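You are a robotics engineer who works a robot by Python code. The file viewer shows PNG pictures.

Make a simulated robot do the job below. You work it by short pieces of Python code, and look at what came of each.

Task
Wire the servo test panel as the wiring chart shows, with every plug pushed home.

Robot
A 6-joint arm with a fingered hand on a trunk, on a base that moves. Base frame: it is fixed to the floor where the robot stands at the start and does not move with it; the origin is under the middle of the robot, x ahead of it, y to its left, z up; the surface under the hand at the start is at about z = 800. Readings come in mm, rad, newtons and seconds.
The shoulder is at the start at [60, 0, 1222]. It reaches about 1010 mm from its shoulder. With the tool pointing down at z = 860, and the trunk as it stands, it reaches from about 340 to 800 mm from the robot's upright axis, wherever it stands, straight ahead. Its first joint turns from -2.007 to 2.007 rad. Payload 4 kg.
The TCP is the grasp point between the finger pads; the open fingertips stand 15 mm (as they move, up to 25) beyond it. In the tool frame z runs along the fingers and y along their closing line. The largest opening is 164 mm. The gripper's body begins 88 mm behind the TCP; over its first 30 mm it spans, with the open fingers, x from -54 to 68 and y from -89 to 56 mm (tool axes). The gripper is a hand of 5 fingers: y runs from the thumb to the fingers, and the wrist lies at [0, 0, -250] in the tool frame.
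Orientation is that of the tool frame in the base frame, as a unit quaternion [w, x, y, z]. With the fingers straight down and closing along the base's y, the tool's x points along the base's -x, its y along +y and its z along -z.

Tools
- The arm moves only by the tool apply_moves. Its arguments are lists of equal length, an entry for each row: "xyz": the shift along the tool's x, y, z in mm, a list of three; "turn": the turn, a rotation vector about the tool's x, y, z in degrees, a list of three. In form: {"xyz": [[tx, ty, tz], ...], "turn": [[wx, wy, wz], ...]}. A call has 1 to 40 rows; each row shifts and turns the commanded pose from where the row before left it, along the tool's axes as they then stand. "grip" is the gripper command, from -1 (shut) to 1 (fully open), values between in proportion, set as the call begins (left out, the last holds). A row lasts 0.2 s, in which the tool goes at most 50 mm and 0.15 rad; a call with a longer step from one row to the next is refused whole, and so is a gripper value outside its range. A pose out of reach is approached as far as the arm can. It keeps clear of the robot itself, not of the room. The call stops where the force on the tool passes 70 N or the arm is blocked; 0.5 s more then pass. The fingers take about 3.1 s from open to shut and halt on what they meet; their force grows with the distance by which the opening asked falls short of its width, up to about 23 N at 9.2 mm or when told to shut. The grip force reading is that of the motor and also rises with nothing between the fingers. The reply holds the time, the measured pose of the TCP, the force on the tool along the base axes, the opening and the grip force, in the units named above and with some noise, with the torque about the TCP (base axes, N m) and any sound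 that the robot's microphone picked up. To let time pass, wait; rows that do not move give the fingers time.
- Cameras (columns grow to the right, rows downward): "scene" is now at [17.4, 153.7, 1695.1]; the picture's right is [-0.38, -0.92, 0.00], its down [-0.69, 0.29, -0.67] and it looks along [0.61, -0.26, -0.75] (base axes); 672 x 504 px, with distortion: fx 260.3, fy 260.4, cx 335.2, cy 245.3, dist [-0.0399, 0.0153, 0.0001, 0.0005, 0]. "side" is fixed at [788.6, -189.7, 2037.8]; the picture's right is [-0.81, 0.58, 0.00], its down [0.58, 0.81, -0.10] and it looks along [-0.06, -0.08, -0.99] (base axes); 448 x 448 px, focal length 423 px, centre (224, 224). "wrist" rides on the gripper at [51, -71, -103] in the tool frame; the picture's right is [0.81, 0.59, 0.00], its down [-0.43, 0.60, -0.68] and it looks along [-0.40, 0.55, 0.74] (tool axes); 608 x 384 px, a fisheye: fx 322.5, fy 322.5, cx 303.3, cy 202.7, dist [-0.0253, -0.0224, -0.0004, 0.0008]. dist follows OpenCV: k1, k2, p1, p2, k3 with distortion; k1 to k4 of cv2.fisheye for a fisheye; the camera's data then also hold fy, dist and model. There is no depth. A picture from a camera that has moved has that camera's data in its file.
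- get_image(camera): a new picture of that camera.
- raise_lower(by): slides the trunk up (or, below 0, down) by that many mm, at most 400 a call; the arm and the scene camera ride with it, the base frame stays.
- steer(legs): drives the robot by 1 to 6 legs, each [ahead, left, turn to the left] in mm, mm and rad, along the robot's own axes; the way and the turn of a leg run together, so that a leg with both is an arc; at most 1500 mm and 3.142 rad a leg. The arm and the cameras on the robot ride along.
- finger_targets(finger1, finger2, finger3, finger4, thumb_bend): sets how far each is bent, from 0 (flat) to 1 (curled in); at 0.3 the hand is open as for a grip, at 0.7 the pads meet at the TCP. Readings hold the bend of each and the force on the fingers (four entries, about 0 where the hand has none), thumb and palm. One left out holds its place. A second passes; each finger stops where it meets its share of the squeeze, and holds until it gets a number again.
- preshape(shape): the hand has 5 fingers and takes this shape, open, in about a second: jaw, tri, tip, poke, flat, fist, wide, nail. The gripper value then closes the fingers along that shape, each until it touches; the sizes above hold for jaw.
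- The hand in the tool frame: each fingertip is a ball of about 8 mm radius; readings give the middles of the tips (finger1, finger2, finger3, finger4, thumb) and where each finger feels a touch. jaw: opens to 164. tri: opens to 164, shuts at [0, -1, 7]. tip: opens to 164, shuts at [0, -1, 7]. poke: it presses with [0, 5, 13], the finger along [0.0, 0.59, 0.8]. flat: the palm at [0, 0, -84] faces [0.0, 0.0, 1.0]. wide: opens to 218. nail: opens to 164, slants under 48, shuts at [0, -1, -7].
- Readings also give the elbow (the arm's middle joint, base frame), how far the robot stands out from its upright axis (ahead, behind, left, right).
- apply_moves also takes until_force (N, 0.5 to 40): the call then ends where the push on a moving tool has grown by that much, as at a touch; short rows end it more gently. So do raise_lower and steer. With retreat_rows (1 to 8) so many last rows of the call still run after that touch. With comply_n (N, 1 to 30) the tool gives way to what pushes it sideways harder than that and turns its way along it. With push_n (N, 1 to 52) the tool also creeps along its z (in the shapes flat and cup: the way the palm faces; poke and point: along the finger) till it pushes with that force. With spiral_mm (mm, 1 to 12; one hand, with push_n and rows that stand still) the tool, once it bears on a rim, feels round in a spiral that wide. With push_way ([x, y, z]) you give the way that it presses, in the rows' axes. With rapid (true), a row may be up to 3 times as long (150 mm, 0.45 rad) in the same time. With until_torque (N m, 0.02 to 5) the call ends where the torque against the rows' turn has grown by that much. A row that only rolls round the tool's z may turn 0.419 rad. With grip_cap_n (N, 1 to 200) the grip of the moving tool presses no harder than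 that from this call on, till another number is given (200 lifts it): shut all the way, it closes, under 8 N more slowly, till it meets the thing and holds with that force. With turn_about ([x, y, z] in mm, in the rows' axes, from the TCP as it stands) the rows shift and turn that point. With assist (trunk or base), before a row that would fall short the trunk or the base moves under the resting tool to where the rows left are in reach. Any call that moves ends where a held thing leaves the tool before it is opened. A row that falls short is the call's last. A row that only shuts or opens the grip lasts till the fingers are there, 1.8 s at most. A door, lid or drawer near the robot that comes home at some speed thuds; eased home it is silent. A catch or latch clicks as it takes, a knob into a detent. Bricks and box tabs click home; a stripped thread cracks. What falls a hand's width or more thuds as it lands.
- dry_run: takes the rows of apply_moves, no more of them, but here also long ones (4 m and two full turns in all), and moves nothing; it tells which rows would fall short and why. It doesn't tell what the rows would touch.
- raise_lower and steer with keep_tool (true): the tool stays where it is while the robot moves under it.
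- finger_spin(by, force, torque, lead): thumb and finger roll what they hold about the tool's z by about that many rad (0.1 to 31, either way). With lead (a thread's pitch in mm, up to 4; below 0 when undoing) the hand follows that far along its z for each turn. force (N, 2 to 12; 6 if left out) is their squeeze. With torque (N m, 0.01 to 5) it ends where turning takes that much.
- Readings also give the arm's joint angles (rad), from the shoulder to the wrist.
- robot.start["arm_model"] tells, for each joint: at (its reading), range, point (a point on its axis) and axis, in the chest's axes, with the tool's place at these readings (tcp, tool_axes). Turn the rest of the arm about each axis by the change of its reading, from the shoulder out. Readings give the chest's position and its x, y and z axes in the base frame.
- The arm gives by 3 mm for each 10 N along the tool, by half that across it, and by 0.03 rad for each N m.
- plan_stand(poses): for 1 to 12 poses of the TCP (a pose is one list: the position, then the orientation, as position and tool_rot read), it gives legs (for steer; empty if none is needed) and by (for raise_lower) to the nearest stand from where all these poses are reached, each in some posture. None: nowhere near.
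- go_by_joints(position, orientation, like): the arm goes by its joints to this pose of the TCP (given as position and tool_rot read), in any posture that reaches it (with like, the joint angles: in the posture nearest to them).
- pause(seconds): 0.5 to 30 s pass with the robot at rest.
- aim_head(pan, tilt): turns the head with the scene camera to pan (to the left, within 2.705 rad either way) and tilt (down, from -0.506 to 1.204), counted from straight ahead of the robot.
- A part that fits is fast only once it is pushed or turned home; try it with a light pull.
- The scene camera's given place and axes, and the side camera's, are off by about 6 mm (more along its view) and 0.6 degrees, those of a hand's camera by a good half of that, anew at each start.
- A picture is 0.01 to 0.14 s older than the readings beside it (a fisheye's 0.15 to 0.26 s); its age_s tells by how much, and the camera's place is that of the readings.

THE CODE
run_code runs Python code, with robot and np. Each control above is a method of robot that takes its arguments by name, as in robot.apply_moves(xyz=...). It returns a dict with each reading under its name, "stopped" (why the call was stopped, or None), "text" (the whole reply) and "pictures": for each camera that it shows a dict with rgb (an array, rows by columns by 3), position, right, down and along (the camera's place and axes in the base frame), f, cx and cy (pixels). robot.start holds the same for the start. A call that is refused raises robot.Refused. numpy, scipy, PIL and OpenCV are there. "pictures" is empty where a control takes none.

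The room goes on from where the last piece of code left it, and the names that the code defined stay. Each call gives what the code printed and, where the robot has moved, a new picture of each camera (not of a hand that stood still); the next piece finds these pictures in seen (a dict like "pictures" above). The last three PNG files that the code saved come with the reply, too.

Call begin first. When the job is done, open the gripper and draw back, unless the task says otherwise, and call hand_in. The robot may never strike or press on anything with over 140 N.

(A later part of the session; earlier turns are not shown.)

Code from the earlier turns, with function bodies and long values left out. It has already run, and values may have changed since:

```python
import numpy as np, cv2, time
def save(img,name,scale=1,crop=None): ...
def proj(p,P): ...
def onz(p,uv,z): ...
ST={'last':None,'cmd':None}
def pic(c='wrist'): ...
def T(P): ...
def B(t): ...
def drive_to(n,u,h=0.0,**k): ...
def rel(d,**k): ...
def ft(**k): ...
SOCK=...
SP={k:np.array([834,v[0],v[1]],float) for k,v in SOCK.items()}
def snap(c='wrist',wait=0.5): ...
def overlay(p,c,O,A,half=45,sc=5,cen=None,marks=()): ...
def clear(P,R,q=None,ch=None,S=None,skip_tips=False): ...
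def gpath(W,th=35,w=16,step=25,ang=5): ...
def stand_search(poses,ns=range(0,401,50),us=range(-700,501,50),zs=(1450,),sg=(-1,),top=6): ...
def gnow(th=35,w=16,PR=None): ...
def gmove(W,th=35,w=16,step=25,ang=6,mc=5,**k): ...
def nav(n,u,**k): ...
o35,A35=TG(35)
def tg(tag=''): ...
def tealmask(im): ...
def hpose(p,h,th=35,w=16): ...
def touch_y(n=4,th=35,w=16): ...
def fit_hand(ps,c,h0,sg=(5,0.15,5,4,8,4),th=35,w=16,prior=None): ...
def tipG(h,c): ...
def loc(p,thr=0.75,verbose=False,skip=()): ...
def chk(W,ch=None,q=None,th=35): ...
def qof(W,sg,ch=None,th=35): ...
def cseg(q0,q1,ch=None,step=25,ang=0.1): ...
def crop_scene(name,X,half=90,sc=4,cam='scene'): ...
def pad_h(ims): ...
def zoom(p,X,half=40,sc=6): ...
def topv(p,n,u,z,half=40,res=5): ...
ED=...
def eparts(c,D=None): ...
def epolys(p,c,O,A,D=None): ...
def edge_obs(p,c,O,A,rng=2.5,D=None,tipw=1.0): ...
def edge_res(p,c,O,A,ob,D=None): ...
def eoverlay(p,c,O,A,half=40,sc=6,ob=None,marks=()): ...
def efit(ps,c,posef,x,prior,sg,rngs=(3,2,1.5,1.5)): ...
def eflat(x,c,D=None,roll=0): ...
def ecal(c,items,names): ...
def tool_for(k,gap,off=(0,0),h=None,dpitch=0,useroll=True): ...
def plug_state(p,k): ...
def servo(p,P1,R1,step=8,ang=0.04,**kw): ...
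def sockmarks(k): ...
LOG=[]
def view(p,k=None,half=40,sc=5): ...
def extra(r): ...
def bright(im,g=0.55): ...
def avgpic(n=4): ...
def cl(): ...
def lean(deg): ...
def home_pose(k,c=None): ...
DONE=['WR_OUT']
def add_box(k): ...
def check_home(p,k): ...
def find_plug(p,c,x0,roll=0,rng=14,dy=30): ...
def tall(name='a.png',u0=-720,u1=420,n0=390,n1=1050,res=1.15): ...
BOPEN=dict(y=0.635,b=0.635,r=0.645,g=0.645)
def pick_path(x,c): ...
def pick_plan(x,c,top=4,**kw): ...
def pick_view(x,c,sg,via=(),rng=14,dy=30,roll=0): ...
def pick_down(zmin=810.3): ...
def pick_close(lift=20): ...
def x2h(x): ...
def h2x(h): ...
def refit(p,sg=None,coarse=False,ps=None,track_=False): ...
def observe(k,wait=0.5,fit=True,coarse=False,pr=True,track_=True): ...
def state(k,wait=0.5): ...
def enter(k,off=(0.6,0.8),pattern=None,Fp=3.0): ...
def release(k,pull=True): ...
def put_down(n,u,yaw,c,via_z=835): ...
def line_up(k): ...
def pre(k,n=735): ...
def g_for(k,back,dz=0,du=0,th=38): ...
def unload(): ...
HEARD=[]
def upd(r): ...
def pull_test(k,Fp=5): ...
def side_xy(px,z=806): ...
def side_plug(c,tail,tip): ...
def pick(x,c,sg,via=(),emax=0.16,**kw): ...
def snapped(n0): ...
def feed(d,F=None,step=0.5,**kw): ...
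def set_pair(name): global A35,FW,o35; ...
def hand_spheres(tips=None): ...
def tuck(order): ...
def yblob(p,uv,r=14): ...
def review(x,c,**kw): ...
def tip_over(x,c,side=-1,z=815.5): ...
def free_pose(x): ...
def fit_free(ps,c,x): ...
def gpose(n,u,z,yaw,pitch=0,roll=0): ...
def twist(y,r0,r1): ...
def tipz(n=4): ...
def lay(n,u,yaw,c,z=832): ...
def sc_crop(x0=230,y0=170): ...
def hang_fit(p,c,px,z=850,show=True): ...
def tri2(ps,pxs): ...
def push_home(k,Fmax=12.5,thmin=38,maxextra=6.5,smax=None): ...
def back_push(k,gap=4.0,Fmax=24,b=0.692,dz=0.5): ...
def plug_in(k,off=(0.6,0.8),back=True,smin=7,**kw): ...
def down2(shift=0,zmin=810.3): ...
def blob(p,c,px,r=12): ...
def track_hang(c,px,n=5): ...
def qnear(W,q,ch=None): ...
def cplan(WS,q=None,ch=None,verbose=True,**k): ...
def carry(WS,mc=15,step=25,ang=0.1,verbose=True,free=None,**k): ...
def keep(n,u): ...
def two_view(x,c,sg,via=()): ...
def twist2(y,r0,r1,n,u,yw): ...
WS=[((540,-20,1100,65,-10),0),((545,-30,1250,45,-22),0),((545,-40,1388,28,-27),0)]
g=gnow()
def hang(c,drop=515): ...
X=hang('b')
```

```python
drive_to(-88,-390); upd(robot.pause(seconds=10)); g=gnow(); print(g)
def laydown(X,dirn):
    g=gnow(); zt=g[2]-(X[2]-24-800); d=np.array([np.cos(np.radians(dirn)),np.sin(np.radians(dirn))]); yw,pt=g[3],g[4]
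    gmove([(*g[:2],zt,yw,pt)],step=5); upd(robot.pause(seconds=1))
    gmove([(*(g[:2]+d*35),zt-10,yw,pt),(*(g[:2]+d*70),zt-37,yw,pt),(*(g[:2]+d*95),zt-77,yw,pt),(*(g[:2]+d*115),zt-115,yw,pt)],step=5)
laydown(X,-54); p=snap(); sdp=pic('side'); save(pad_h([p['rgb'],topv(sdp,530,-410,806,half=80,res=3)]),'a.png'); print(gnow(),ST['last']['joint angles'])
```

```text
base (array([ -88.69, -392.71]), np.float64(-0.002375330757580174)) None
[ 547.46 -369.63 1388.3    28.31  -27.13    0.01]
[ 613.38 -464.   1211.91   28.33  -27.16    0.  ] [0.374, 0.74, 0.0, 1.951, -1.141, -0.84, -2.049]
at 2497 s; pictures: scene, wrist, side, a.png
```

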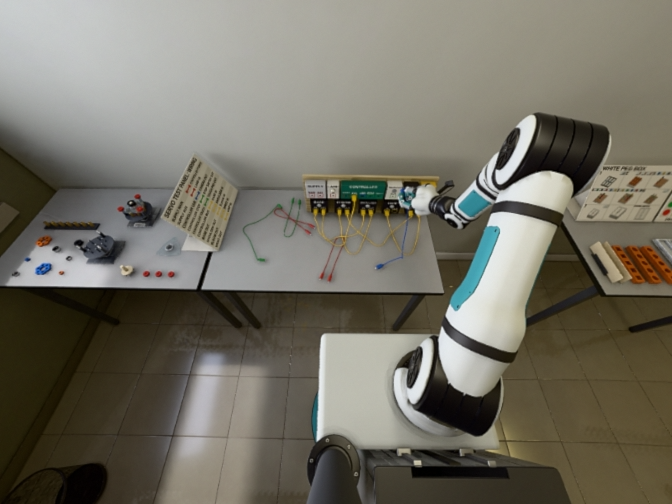

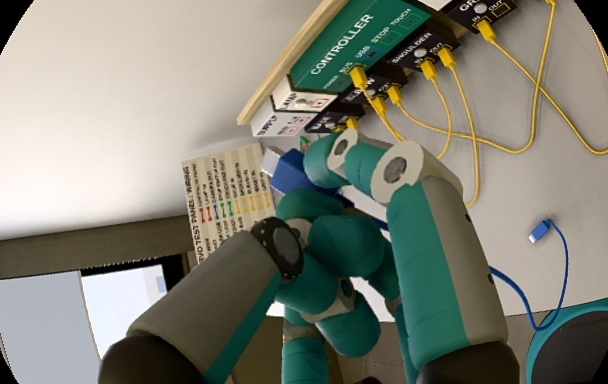

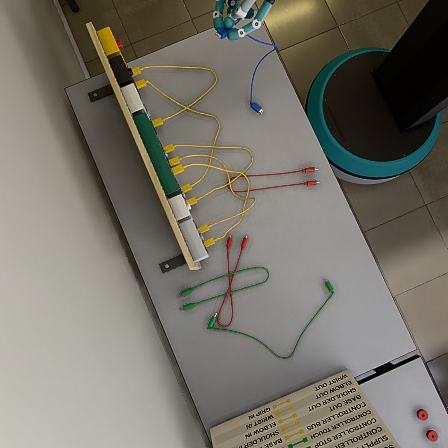

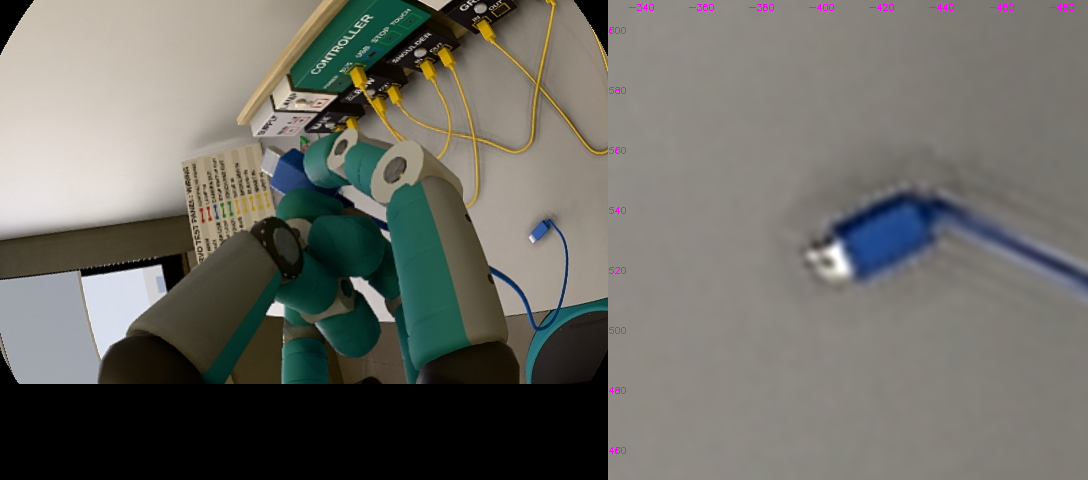

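```python
def ins_ps(k): u,z=SP[k][1:]; return [gpose(735,u,z+12,0),gpose(800,u,z,0),gpose(815,u,z,0,pitch=-3),gpose(815,u,z,0,pitch=8)]
for k in ('CAM','SW','PAD'):
    print(k)
    for r in stand_search(ins_ps(k),sg=(-1,),top=3): print(*r)
carry([((680,-530,1120,15,-20),0)],step=12,ang=0.05); keep(150,-400)
cplan([((720,-565,1030,3,-6),0),pre('CAM')])
```

```text
CAM
0.3 400 -250 1450 0.41 0.42 [1.18, 1.02, 0.0, 2.15, -1.13, -0.62, -2.57] [0.92, 1.03, 0.0, 2.01, -1.1, -0.42, -2.31]
0.29 400 -150 1450 0.68 0.4 [1.26, 1.07, 0.0, 1.89, -1.53, -0.58, -2.19] [1.04, 1.1, 0.0, 1.75, -1.67, -0.4, -1.83]
0.29 400 -200 1450 0.54 0.4 [1.23, 1.04, 0.0, 2.03, -1.33, -0.59, -2.39] [0.99, 1.06, 0.0, 1.89, -1.38, -0.4, -2.08]
SW
0.3 400 -250 1450 0.62 0.4 [1.25, 1.06, 0.0, 1.94, -1.45, -0.58, -2.27] [1.02, 1.08, 0.0, 1.81, -1.55, -0.4, -1.93]
0.29 400 -200 1450 0.67 0.42 [1.28, 1.1, 0.0, 1.8, -1.65, -0.58, -2.07] [1.07, 1.13, 0.0, 1.66, -1.83, -0.42, -1.69]
0.29 350 -50 1450 0.42 0.69 [1.27, 1.34, 0.0, 1.16, -2.15, -0.72, -1.44] [1.11, 1.44, 0.0, 0.92, -2.45, -0.69, -1.01]
PAD
0.29 400 -150 1450 0.46 0.4 [1.2, 1.03, 0.0, 2.1, -1.21, -0.61, -2.5] [0.95, 1.04, 0.0, 1.96, -1.21, -0.4, -2.23]
0.29 350 -200 1450 0.4 0.39 [1.01, 1.02, 0.0, 2.16, -0.96, -0.64, -2.58] [0.78, 1.04, 0.0, 1.98, -0.99, -0.39, -2.28]
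0.28 400 -50 1450 0.68 0.42 [1.28, 1.09, 0.0, 1.83, -1.61, -0.58, -2.11] [1.06, 1.12, 0.0, 1.69, -1.78, -0.42, -1.73]
carry 11 rows margin 0.59 {} yaw 27..15 (span 12) pitch -26..-20 roll 0 q [ 0.35  0.99  1.66 -0.98 -0.61 -2.01]
base (array([ 147.43, -397.98]), np.float64(0.0034504442470657815)) None
None [ 677.75 -526.62 1120.73   15.22  -20.11    0.04] [0.597, 0.773, 0.0, 2.335, -0.878, -0.941, -2.482]
carry 8 rows margin 0.27 {} yaw 13..0 (span 13) pitch -17..-0 roll 0 q [ 0.42  1.05  1.94 -0.53 -0.48 -2.39]
at 2505 s; pictures: scene, wrist, side
```

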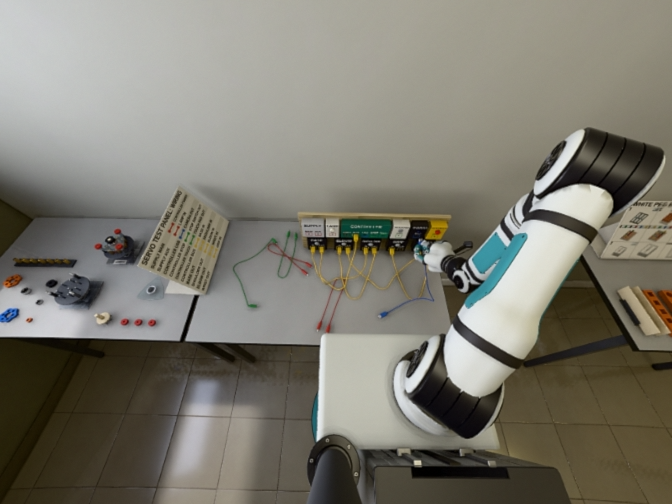

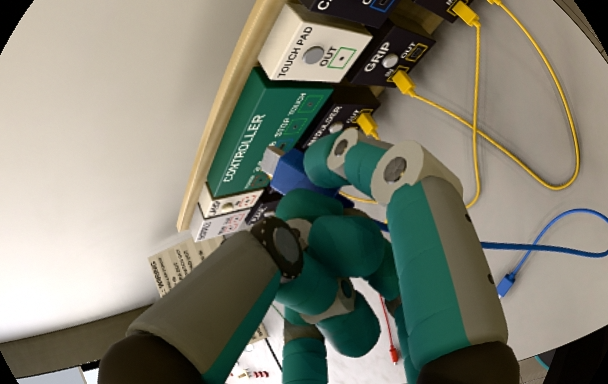

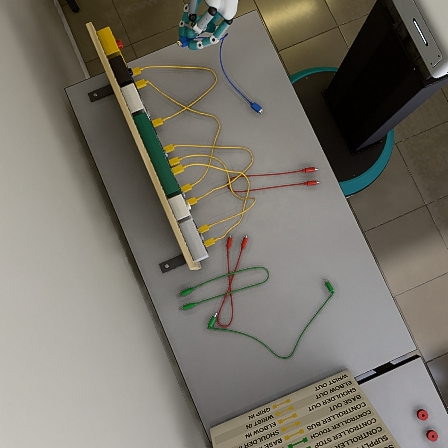

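```python
carry([((720,-565,1030,3,-6),0),pre('CAM')],step=12); nav(300,-275,keep_tool=True); print(gnow(),ST['last']['joint angles']); tg()
print({a:round(b) for a,b in clear(*g_for('CAM',19)).items() if b<40})
ims=line_up('CAM'); ims.append(bright(view(LOG[-1],'CAM'),.7)); save(pad_h(ims),'a.png')
```

```text
carry 14 rows margin 0.25 {} yaw 14..0 (span 14) pitch -18..-0 roll 0 q [ 0.42  1.05  1.94 -0.53 -0.48 -2.39]
base (array([ 299.34, -271.95]), np.float64(0.0034507546951341173)) None
[ 735.71 -567.51  981.01   -0.13    0.14    0.24] [0.904, 1.033, 0.0, 2.07, -0.949, -0.586, -2.452]
 b [0.68, 0.81, 0.68, 0.93, 1.0] f3 [ 1.04 13.28  3.29] f1 [  1.43 -14.22   2.59] ff [8.3, 0.0, 8.1, 0.0, 0.0]
{'mods': 10, 'kCAMK': 8}
tip [-66.89   0.75  14.16] ang [-0.3 -6.6  0.2] x [18.5 -0.5  0.5 -0.4 -6.7  0. ] e 0.40 nl 2 F [-0.2 -0.1 -0.2] ff 8.2 8.1
tip [-22.93  -0.18   0.2 ] ang [-0.1  0.4  0.1] x [18.4 -0.5  0.6 -0.3 -6.3  0. ] e 0.39 nl 2 F [-0.3 -0.1  0.3] ff 8.2 8.2
at 2516 s; pictures: scene, wrist, side, a.png
```

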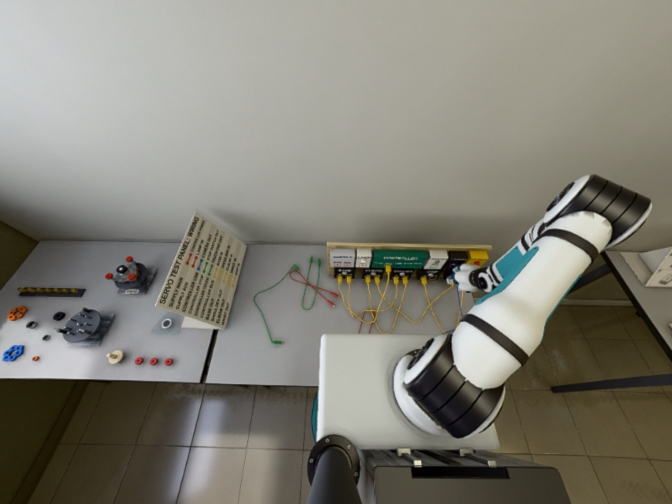

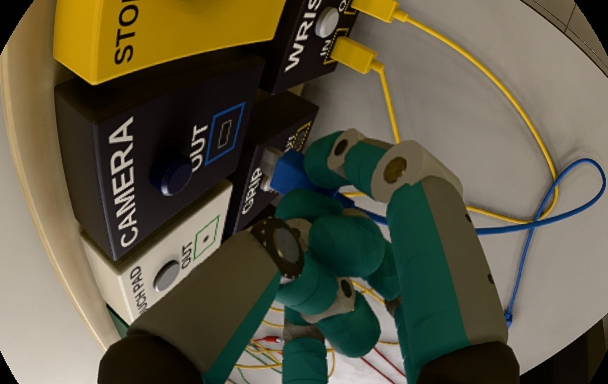

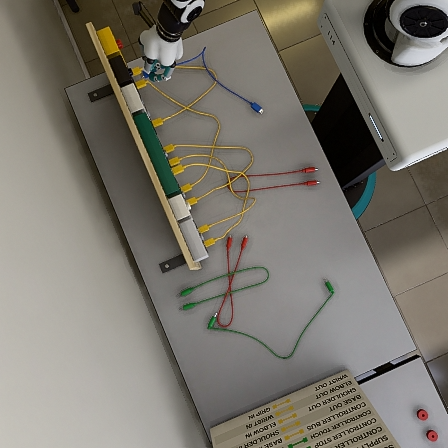

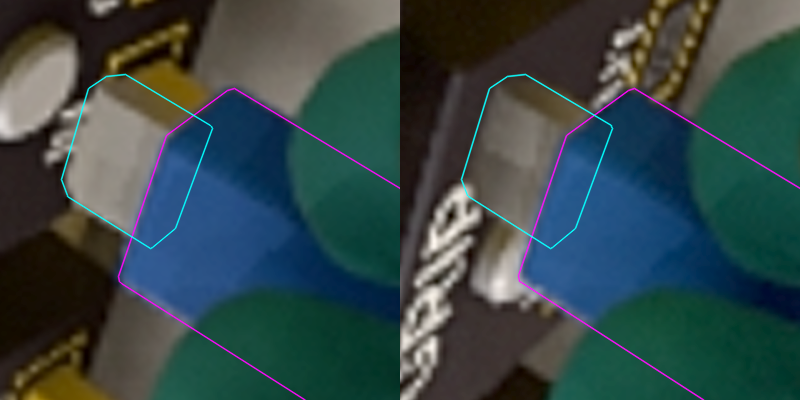

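```python
def plug_in(k,off=(0.0,0.6),back=True,smin=6,lined=False,**kw):
    ims=[]; n0=len(HEARD); kw.setdefault('maxextra',4.5)
    try:
        if not lined: ims+=line_up(k)
        ok=enter(k,off); ims.append(bright(view(LOG[-1],k),.7))
        if ok:
            sn=push_home(k,**kw); ims.append(bright(view(LOG[-1],k),.7))
            if sn: ims.append(release(k)); DONE.append(k); add_box(k)
            elif back and LOG[-1]['s'][0]>smin:
                unload(); b=BOPEN[SOCK[k][2]]+0.015; ft(finger1=b,finger3=b); sn,i2=back_push(k); ims=ims[-2:]+i2[1:]
                unload(); ims.append(release(k,pull=False))
                if snapped(n0): DONE.append(k); add_box(k)
    finally:
        if ims: save(pad_h(ims),'a.png')
        print('done:',DONE)
plug_in('CAM',lined=True)
```

```text
probe [0. 0.] tip [4.01 2.39 1.11] F [-1.9 -0.4 -0.1] depth 2.9 stopped
  push depth/force 4.0/2.1(-0.5,0.2;1) 4.4/3.2(-0.1,0.2;0) 5.4/4.5(0.6,0.0;-0) 7.4/6.3(0.4,0.5;-0) 7.9/7.5(0.9,-0.3;-1) 9.6/8.0(0.2,0.6;0) 10.6/8.7(0.0,0.8;1) 12.2/8.7(0.7,1.9;1) 12.5/9.7(0.8,3.2;0) 13.4/11.2(-1.0,2.3;2) ff [11.9, 0.0, 9.8, 0.0, 0.1, 0.0] {'mods': 9.8, 'kCAMK': 2.1}
   [2568.0] heard: snap
  back push -43.4/0.1 -41.7/0.3 -40.3/0.6 -38.0/1.2 -37.9/1.8 -37.0/4.9 -36.4/5.8
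home check CAM [-2.17 -0.02  0.4  -1.49 -4.98  0.67] e 0.50 nl 1
done: ['WR_OUT', 'GRIP_IN', 'ELB_OUT', 'WR_IN', 'SH_OUT', 'ELB_IN', 'SH_IN', 'BASE_OUT', 'BASE_IN', 'BUS', 'CAM']
at 2580 s; pictures: scene, wrist, side, a.png
```

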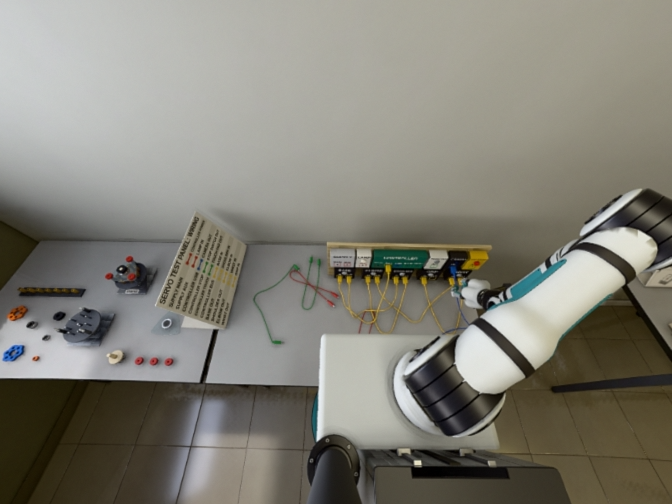

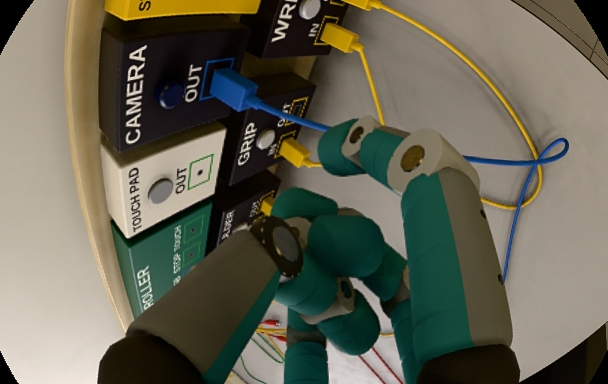

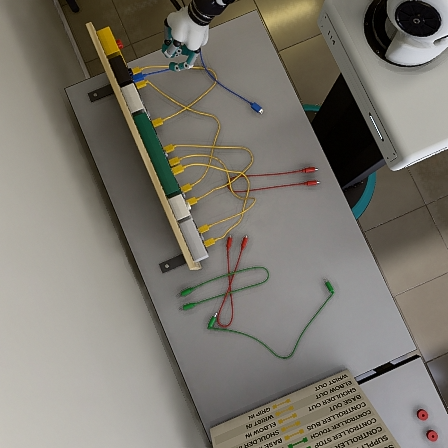

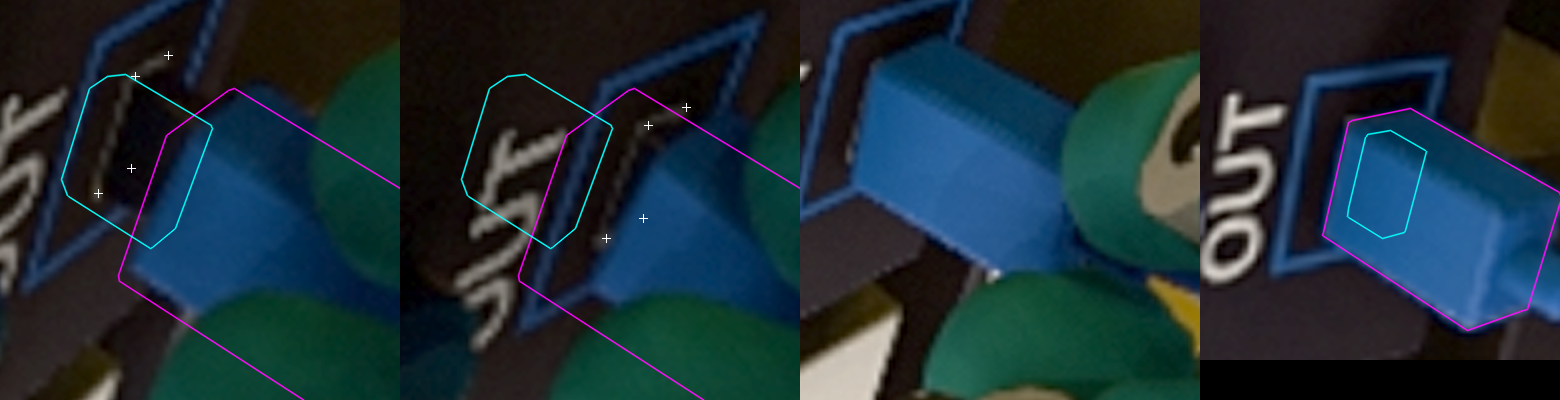

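```python
def seat(k,Fmax=14,b=0.692,dz=0.0,fresh=True):
    c=SOCK[k][2]; L=ED[c]['L']; out=[]; n0=len(HEARD)
    if fresh:
        p=snap(); loc(p,skip=[a for a in DONE]); 
        if abs(ST['last']['bend'][0]-0.65)>0.012: ft(finger1=0.65,finger3=0.65)
        servo(p,*g_for(k,L+40,dz+22),step=8); p=snap(); servo(p,*g_for(k,L+18,dz+12),step=4); p=snap(); servo(p,*g_for(k,L+18,dz),step=3)
        p=snap(); gn=gnow(PR=p['tool']); rel([0,SP[k][1]-gn[1],SP[k][2]+dz-gn[2]]); ft(finger1=0.67,finger3=0.67); ft(finger1=b,finger3=b)
    for i in range(20):
        feed(2.0 if not out or float(out[-1].split('/')[1])<8 else 1.2,10); upd(robot.pause(seconds=0.5)); F=T(ST['last']['mean force']); g=gnow(); out.append('%.1f/%.1f'%(g[0]-SP[k][0],-F[0]))
        if -F[0]>Fmax or g[0]-SP[k][0]>-(L-1): break
    print('  seat',' '.join(out),'snap' if snapped(n0) else ''); im=bright(zoom(snap(wait=0),(290,170),50,4),.7); unload(); return [im,release(k,pull=False)]
save(pad_h(seat('CAM')),'a.png')
```

```text
  seat -45.1/-0.0 -42.5/0.1 -41.1/0.1 -39.3/1.1 -38.4/0.5 -38.5/1.9 -36.0/2.4 -35.8/3.9 -35.9/4.2 -36.3/7.4 -35.8/10.3 -34.4/10.3 -33.9/13.3 -33.8/13.1 -31.6/13.2 -33.6/16.2 
home check CAM [-0.3  -0.01  0.4  -0.83 -2.92  0.23] e 0.37 nl 1
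at 2633 s; pictures: scene, wrist, side, a.png
```

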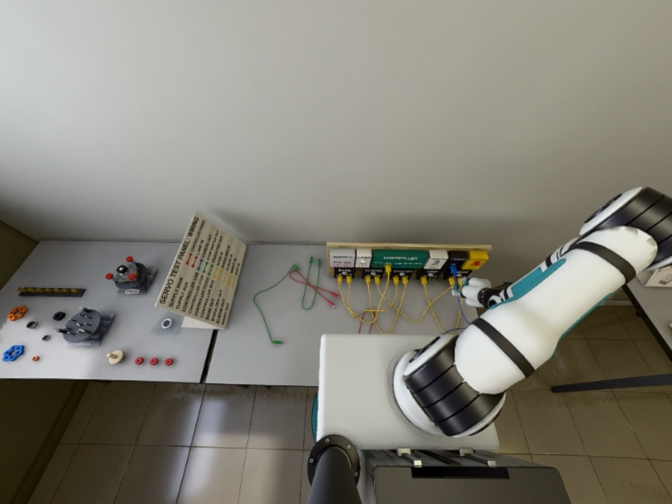

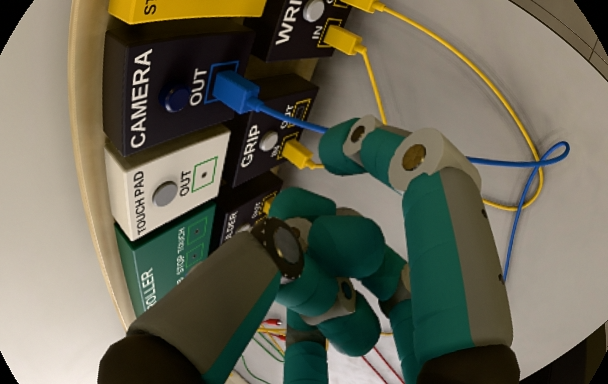

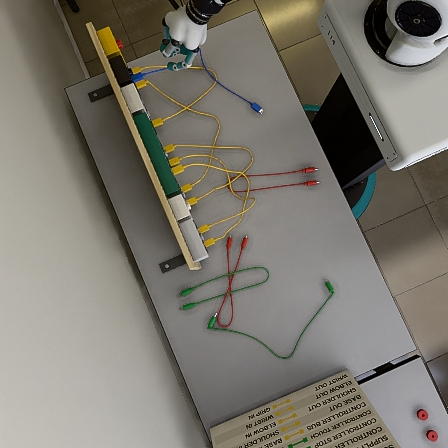

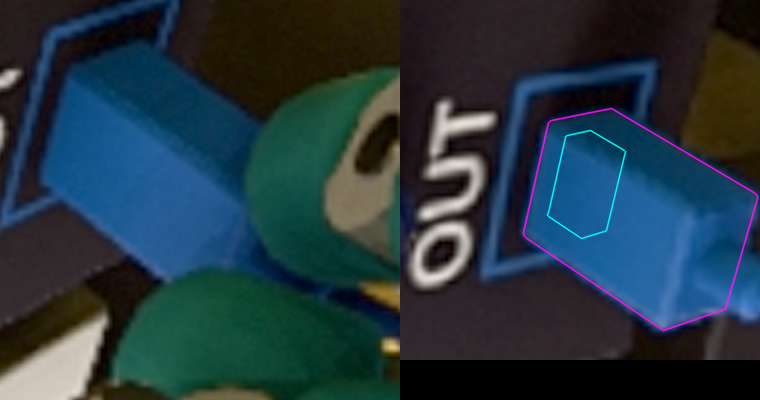

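```python
gmove([(715,-540,1030,0),(700,-330,1040,0)]); print(ST['last']['joint angles'])
keep(220,-290); gmove([(740,-300,1005,0)]); save(pad_h(seat('BUS',Fmax=15)),'a.png')
```

```text
Traceback (most recent call last):
  File "code187", line 2, in <module>
    gmove([(715,-540,1030,0),(700,-330,1040,0)]); print(ST['last']['joint angles'])
    ~~~~~^^^^^^^^^^^^^^^^^^^^^^^^^^^^^^^^^^^^^^^
  File "code35", line 6, in gmove
    if m<0.03: raise PathErr('margin %.2f at %d/%d %s'%(m,len(qs),len(ps),min(qs,key=margin) if qs else None))
               ^^^^^^^^^^^^^^^^^^^^^^^^^^^^^^^^^^^^^^^^^^^^^^^^^^^^^^^^^^^^^^^^^^^^^^^^^^^^^^^^^^^^^^^^^^^^^^^
PathErr: margin -0.02 at 11/11 [ 0.28  0.86  0.    2.59 -0.2  -0.91 -2.62]
at 2633 s; pictures: none, as the robot has not moved
```

```python
gmove([(730,-550,1030,0)]); keep(200,-290); gmove([(720,-310,1030,0),(740,-300,1005,0)]); save(pad_h(seat('BUS',Fmax=15)),'a.png')
```

```text
base (array([ 197.88, -289.54]), np.float64(0.0020188418824359233)) None
None [ 724.86 -547.28 1028.     -0.25   -0.21    0.19] [0.675, 0.922, 0.0, 2.042, -0.876, -0.487, -2.272]
  seat -43.9/0.4 -42.0/-0.0 -40.9/0.7 -38.8/0.5 -38.3/-0.5 -36.5/2.1 -34.0/4.7 -35.0/7.8 -35.5/9.9 -34.0/9.4 -34.1/11.1 -34.2/12.6 -30.6/14.9 -33.9/17.0 
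home check BUS [-0.02 -0.08  0.38 -0.09 -1.81  0.3 ] e 0.39 nl 2
at 2687 s; pictures: scene, wrist, side, a.png
```

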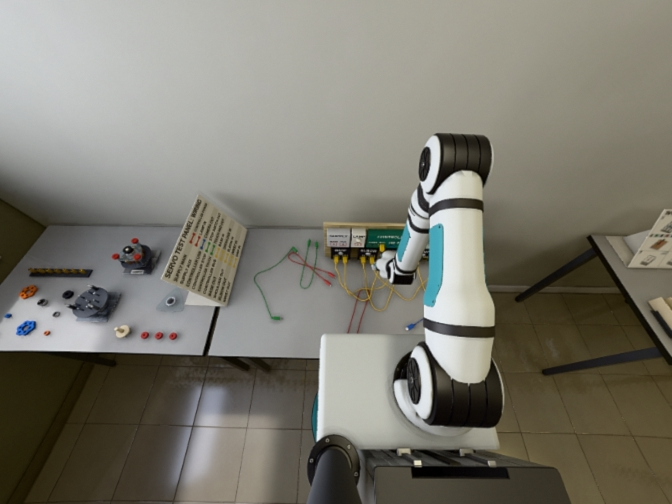

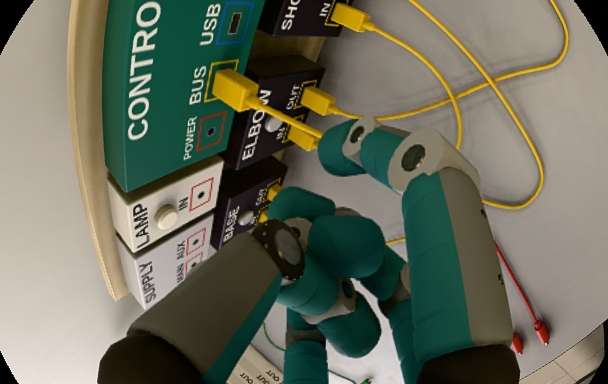

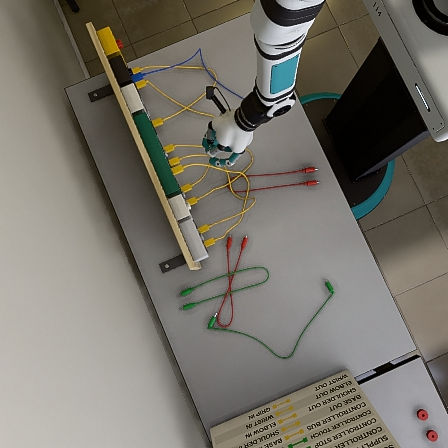

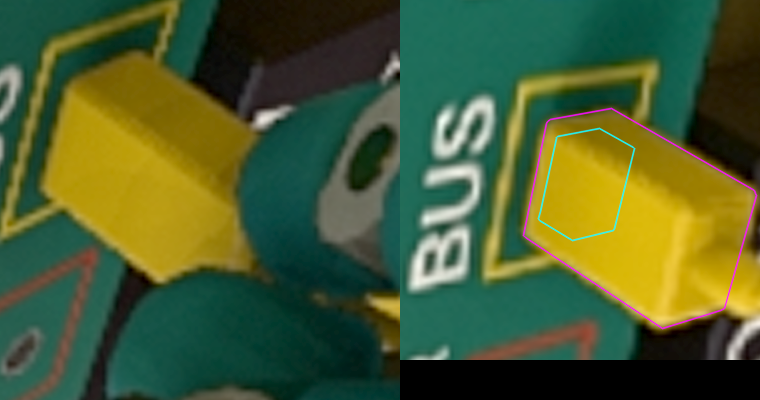

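```python
LOW=['BASE_IN','BASE_OUT','ELB_IN','ELB_OUT','SH_IN','SH_OUT','GRIP_IN','WR_IN','WR_OUT']
def survey(keys,maxd=300):
    p=snap(); loc(p,skip=DONE); ims=[]; out=[]
    for k in keys:
        uv=proj(p,B(SP[k]+[-14,0,0]))[0]; d=np.linalg.norm(p['position']-B(SP[k]))
        if d>maxd or not(25<uv[0]<580 and 25<uv[1]<150): continue
        try:
            x,e,im=check_home(p,k); out.append('%s %.1f (p%.1f e%.2f)'%(k,x[0],x[4],e)); cv2.putText(im,k,(3,14),0,0.5,(255,255,255)); ims.append(cv2.resize(im,(240,240)))
        except Exception as ex: out.append(k+' fail')
    print('nl',p['nloc'],out); return ims
ims=[]
for W in [(735,-345,1000,0),(745,-410,935,0),(745,-470,925,0)]:
    gmove([W]); ims+=survey(LOW)
save(pad_h(ims),'a.png')
```

```text
nl 2 ['SH_IN -0.1 (p0.1 e0.22)']
nl 3 ['SH_IN 0.1 (p0.0 e0.31)', 'SH_OUT -0.1 (p-0.8 e0.24)']
nl 3 ['GRIP_IN -0.3 (p-0.0 e0.28)']
at 2693 s; pictures: scene, wrist, side, a.png
```

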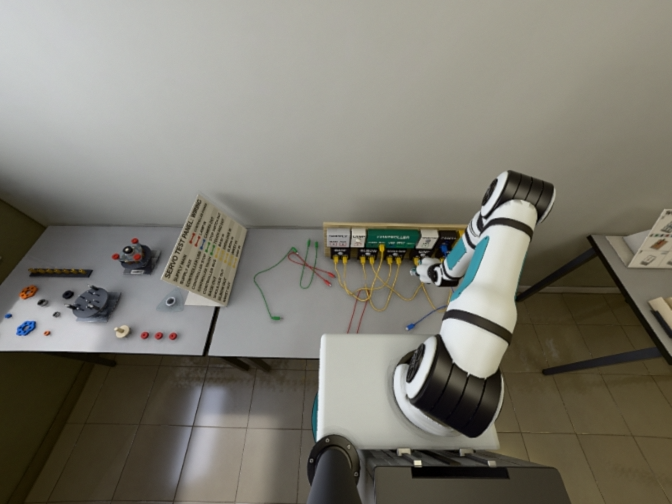

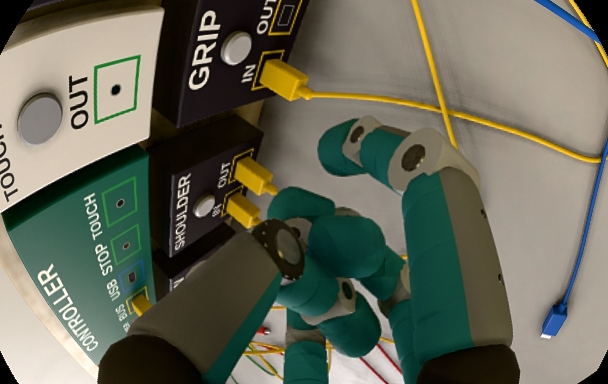

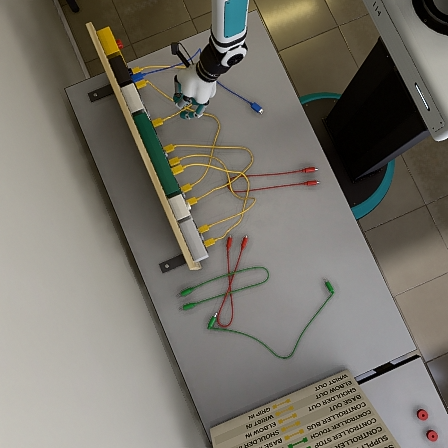

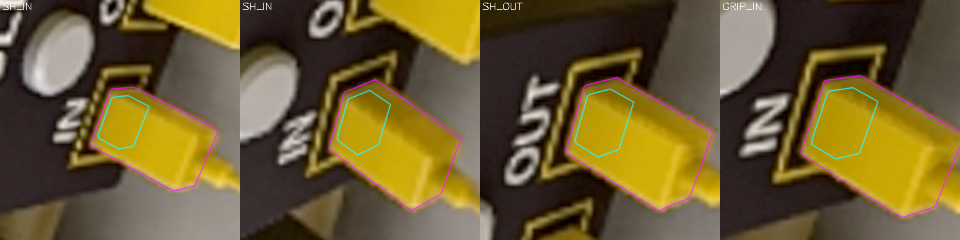

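```python
ims=[]
gmove([(735,-480,1000,0)])
for W in [(735,-600,1000,0),(735,-640,995,0),(735,-660,985,0)]:
    gmove([W]); ims+=survey(LOW)
gmove([(735,-640,1010,0),(720,-300,1030,0)])
for W in [(735,-270,1000,0),(735,-230,990,0),(735,-150,960,0),(735,-110,960,0)]:
    gmove([W]); ims+=survey(LOW)
rows=[pad_h(ims[i:i+5]) for i in range(0,len(ims),5)]; w=max(r.shape[1] for r in rows); save(np.vstack([np.pad(r,((0,0),(0,w-r.shape[1]),(0,0))) for r in rows]),'a.png')
```

```text
nl 1 ['WR_IN -0.2 (p0.1 e0.27)', 'WR_OUT -0.3 (p-0.2 e0.19)']
nl 1 ['WR_IN -0.2 (p0.2 e0.18)', 'WR_OUT -0.4 (p-0.2 e0.21)']
nl 1 ['WR_IN -0.1 (p0.0 e0.19)', 'WR_OUT -0.2 (p-0.1 e0.20)']
nl 2 ['ELB_OUT -0.3 (p0.3 e0.59)']
nl 4 ['ELB_IN -0.4 (p-0.2 e0.23)', 'ELB_OUT -0.8 (p-0.3 e0.60)']
nl 2 ['BASE_IN -0.5 (p0.1 e0.23)', 'BASE_OUT -0.7 (p-0.3 e0.28)']
nl 2 ['BASE_IN -0.2 (p0.2 e0.22)', 'BASE_OUT -0.2 (p-0.3 e0.27)']
at 2709 s; pictures: scene, wrist, side, a.png
```

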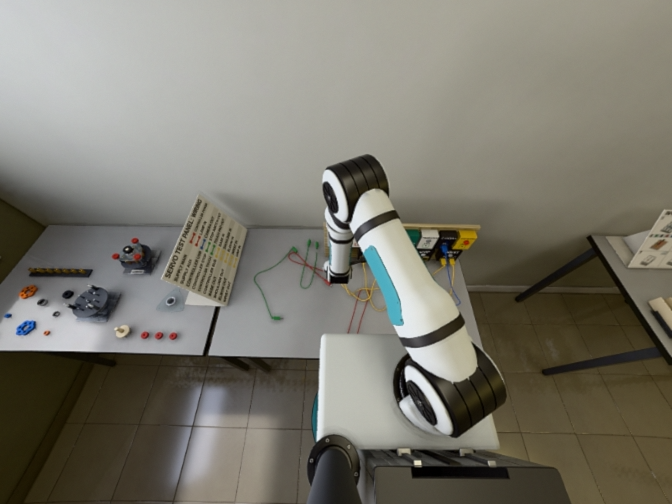

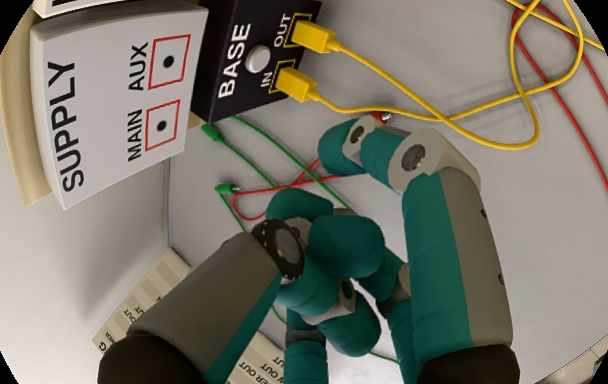

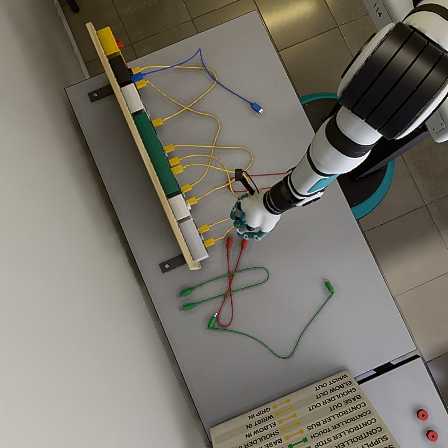

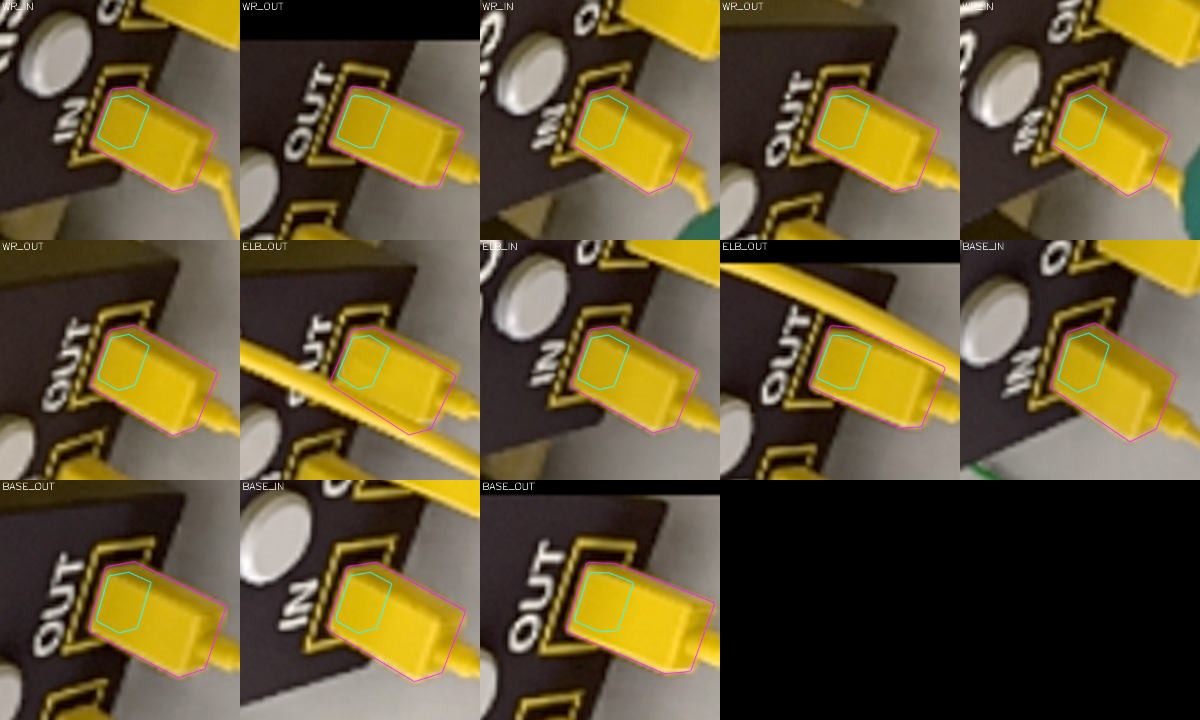

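```python
gmove([(720,-200,1030,0)]); x=side_plug('b',(250,103),(263,112))
ps=gpath(pick_path(x,'b'),step=60)
for r in stand_search(ps,sg=(-1,),top=5): print(*r)
```

```text
side fit [ 522.59 -411.37  116.92] 0.07
0.36 100 -450 1450 0.44 0.66 [0.3, 1.34, 0.0, 1.73, -2.41, -0.66, -2.43] [0.24, 1.25, 0.0, 1.74, -2.42, -0.72, -2.33]
0.35 100 -500 1450 0.54 0.63 [0.18, 1.33, 0.0, 1.77, -2.27, -0.64, -2.45] [0.13, 1.24, 0.0, 1.76, -2.31, -0.7, -2.34]
0.35 50 -500 1450 0.47 0.72 [0.16, 1.36, 0.0, 1.62, -2.36, -0.72, -2.31] [0.11, 1.28, 0.0, 1.6, -2.39, -0.78, -2.21]
0.34 150 -400 1450 0.36 0.61 [0.46, 1.33, 0.0, 1.81, -2.5, -0.62, -2.51] [0.38, 1.23, 0.0, 1.83, -2.49, -0.67, -2.43]
0.34 50 -450 1450 0.38 0.75 [0.27, 1.37, 0.0, 1.58, -2.47, -0.75, -2.3] [0.21, 1.29, 0.0, 1.57, -2.48, -0.81, -2.22]
at 2710 s; pictures: scene, wrist, side
```

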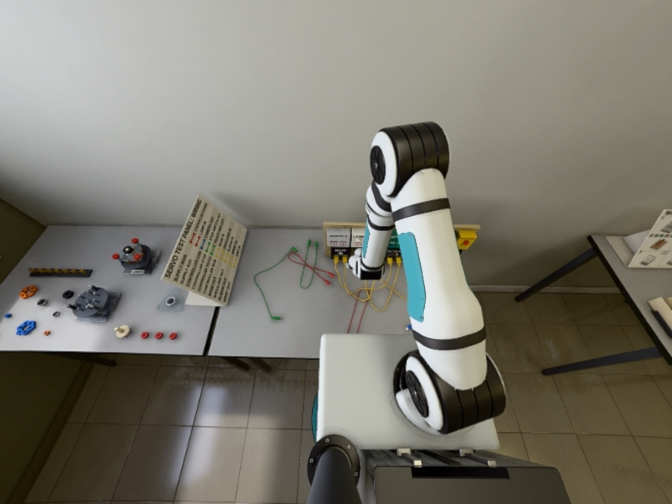

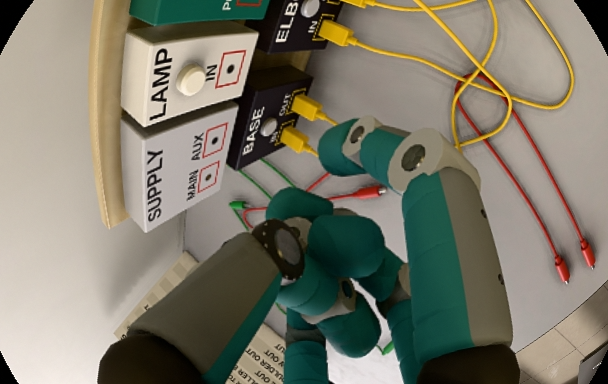

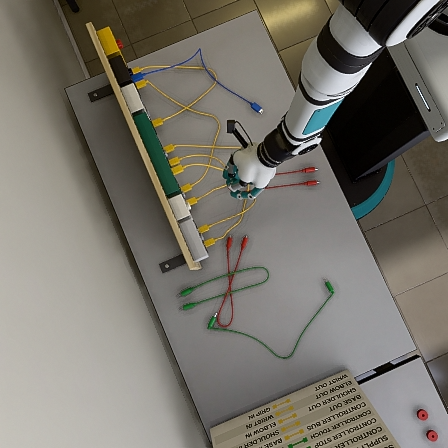

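```python
nav(90,-480); pick(x,'b',-1,via=[((580,-400,980,60),0)],emax=0.2)
```

```text
base (array([  88.02, -478.88]), np.float64(-0.007182070692697939)) None
carry 24 rows margin 0.28 {} yaw 4..117 (span 113) pitch -2..2 roll 1 q [ 0.21  1.23  1.81 -2.36 -0.68 -2.39]
plug [ 522.35 -409.09  117.57] res 0.09
other roll res 0.32
down at [ 531.06 -424.03  810.94] want [ 531.15 -425.93] touch [(1, np.float64(800.7))] F [0.45, 0.38, 0.85]
 b [0.68, 0.81, 0.68, 0.93, 1.0] f3 [ 1.23 14.48  2.81] f1 [  0.15 -13.71   3.77] ff [7.9, 0.0, 8.0, 0.1, 0.0]
touch [ 0.39 -8.9   3.47] [1.01 8.53 2.69]
h [16.82  0.85  0.48  3.86 -2.6  -0.17] e 0.44
at 2733 s; pictures: scene, wrist, side, a.png
```

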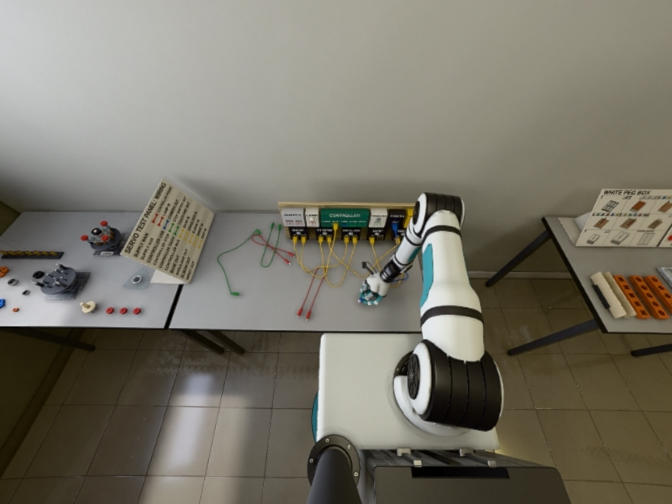

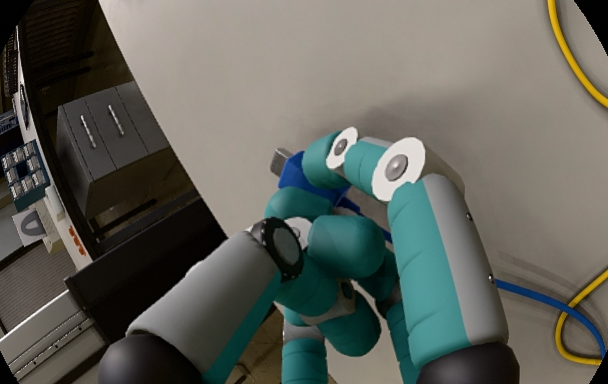

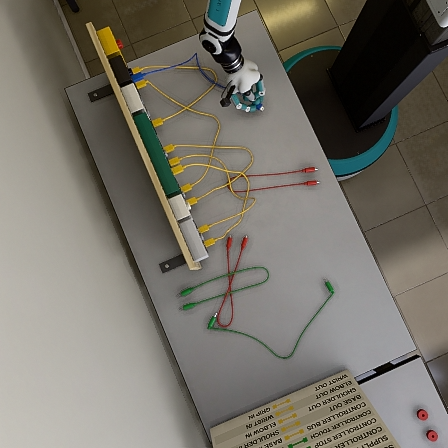

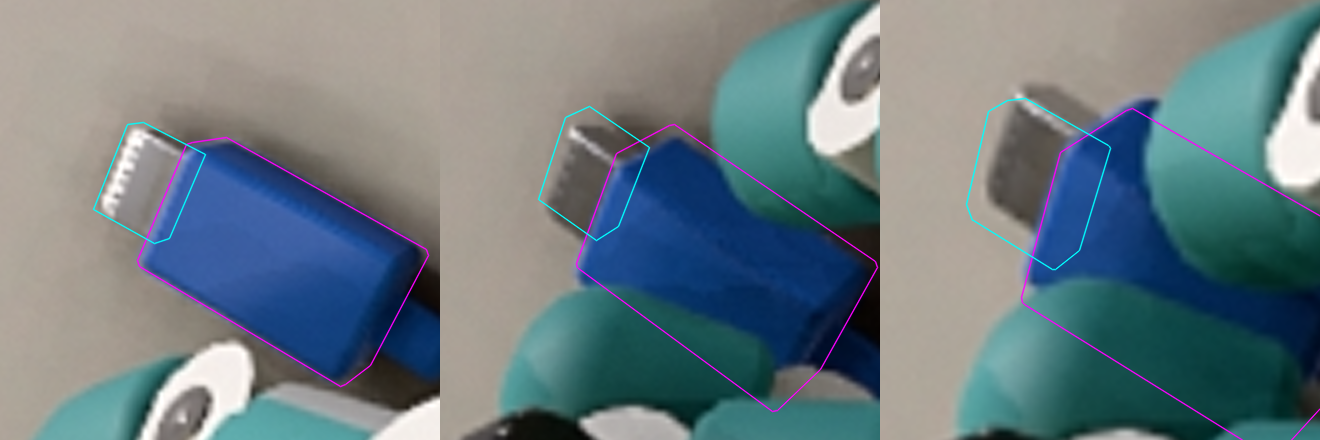

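```python
def tipsG(): r=upd(robot.pause(seconds=0.5)); print(r['bend'],((np.array(r['fingertips'])-o35)@A35).round(1).tolist(),r['finger forces'])
tipsG(); print(((np.array([[0.7,-1.2,-13.4],[18.2,4.7,-33.9],[-0.4,31.6,-49.0]])-o35)@A35).round(1))
```

```text
[0.68, 0.81, 0.68, 0.93, 1.0] [[0.2, -13.7, 3.8], [0.8, -0.8, 22.6], [1.2, 14.5, 2.8], [-30.1, -11.6, 27.9], [-48.6, 19.0, 33.4]] [7.9, 0.1, 8.1, 0.1, 0.0, 0.0]
[[ -6.7  -1.3  19.6]
 [-30.8 -12.   27.8]
 [-48.3  18.9  33.9]]
at 2734 s; pictures: scene, wrist, side
```

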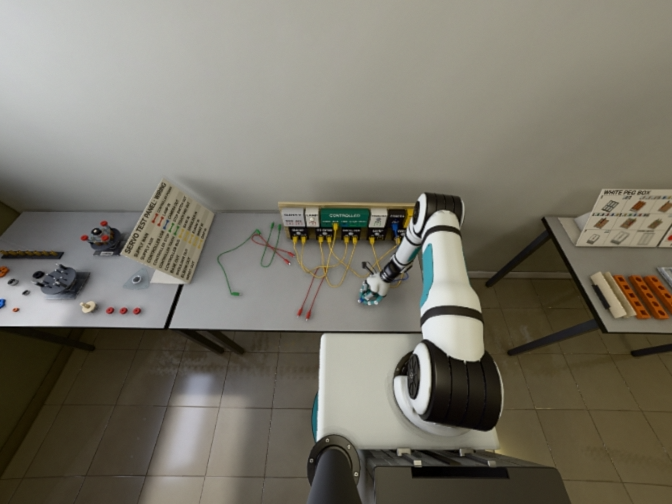

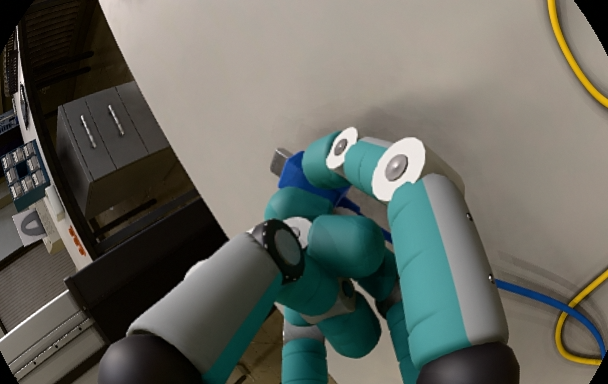

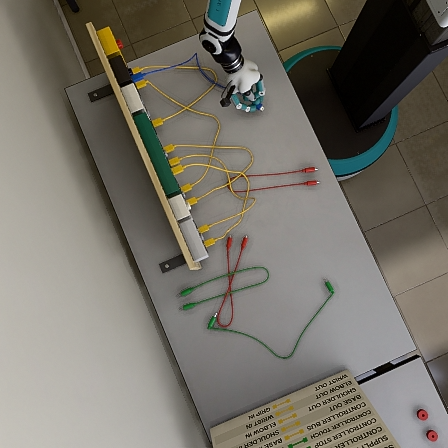

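```python
for b in (0.79,0.775):
    ft(finger2=b); tipsG()
```

```text
[0.68, 0.79, 0.68, 0.92, 1.0] [[0.2, -13.7, 3.8], [2.8, 0.5, 18.2], [1.2, 14.5, 2.8], [-29.4, -12.5, 27.2], [-47.2, 18.3, 32.9]] [8.0, 0.1, 8.0, 0.0, 0.0, 0.0]
[0.68, 0.77, 0.68, 0.92, 1.0] [[0.2, -13.7, 3.8], [1.6, 0.9, 13.7], [1.2, 14.5, 2.8], [-29.4, -12.5, 27.2], [-47.2, 18.3, 32.9]] [8.0, 0.0, 7.9, 0.0, 0.1, 0.1]
at 2737 s; pictures: scene, wrist, side
```

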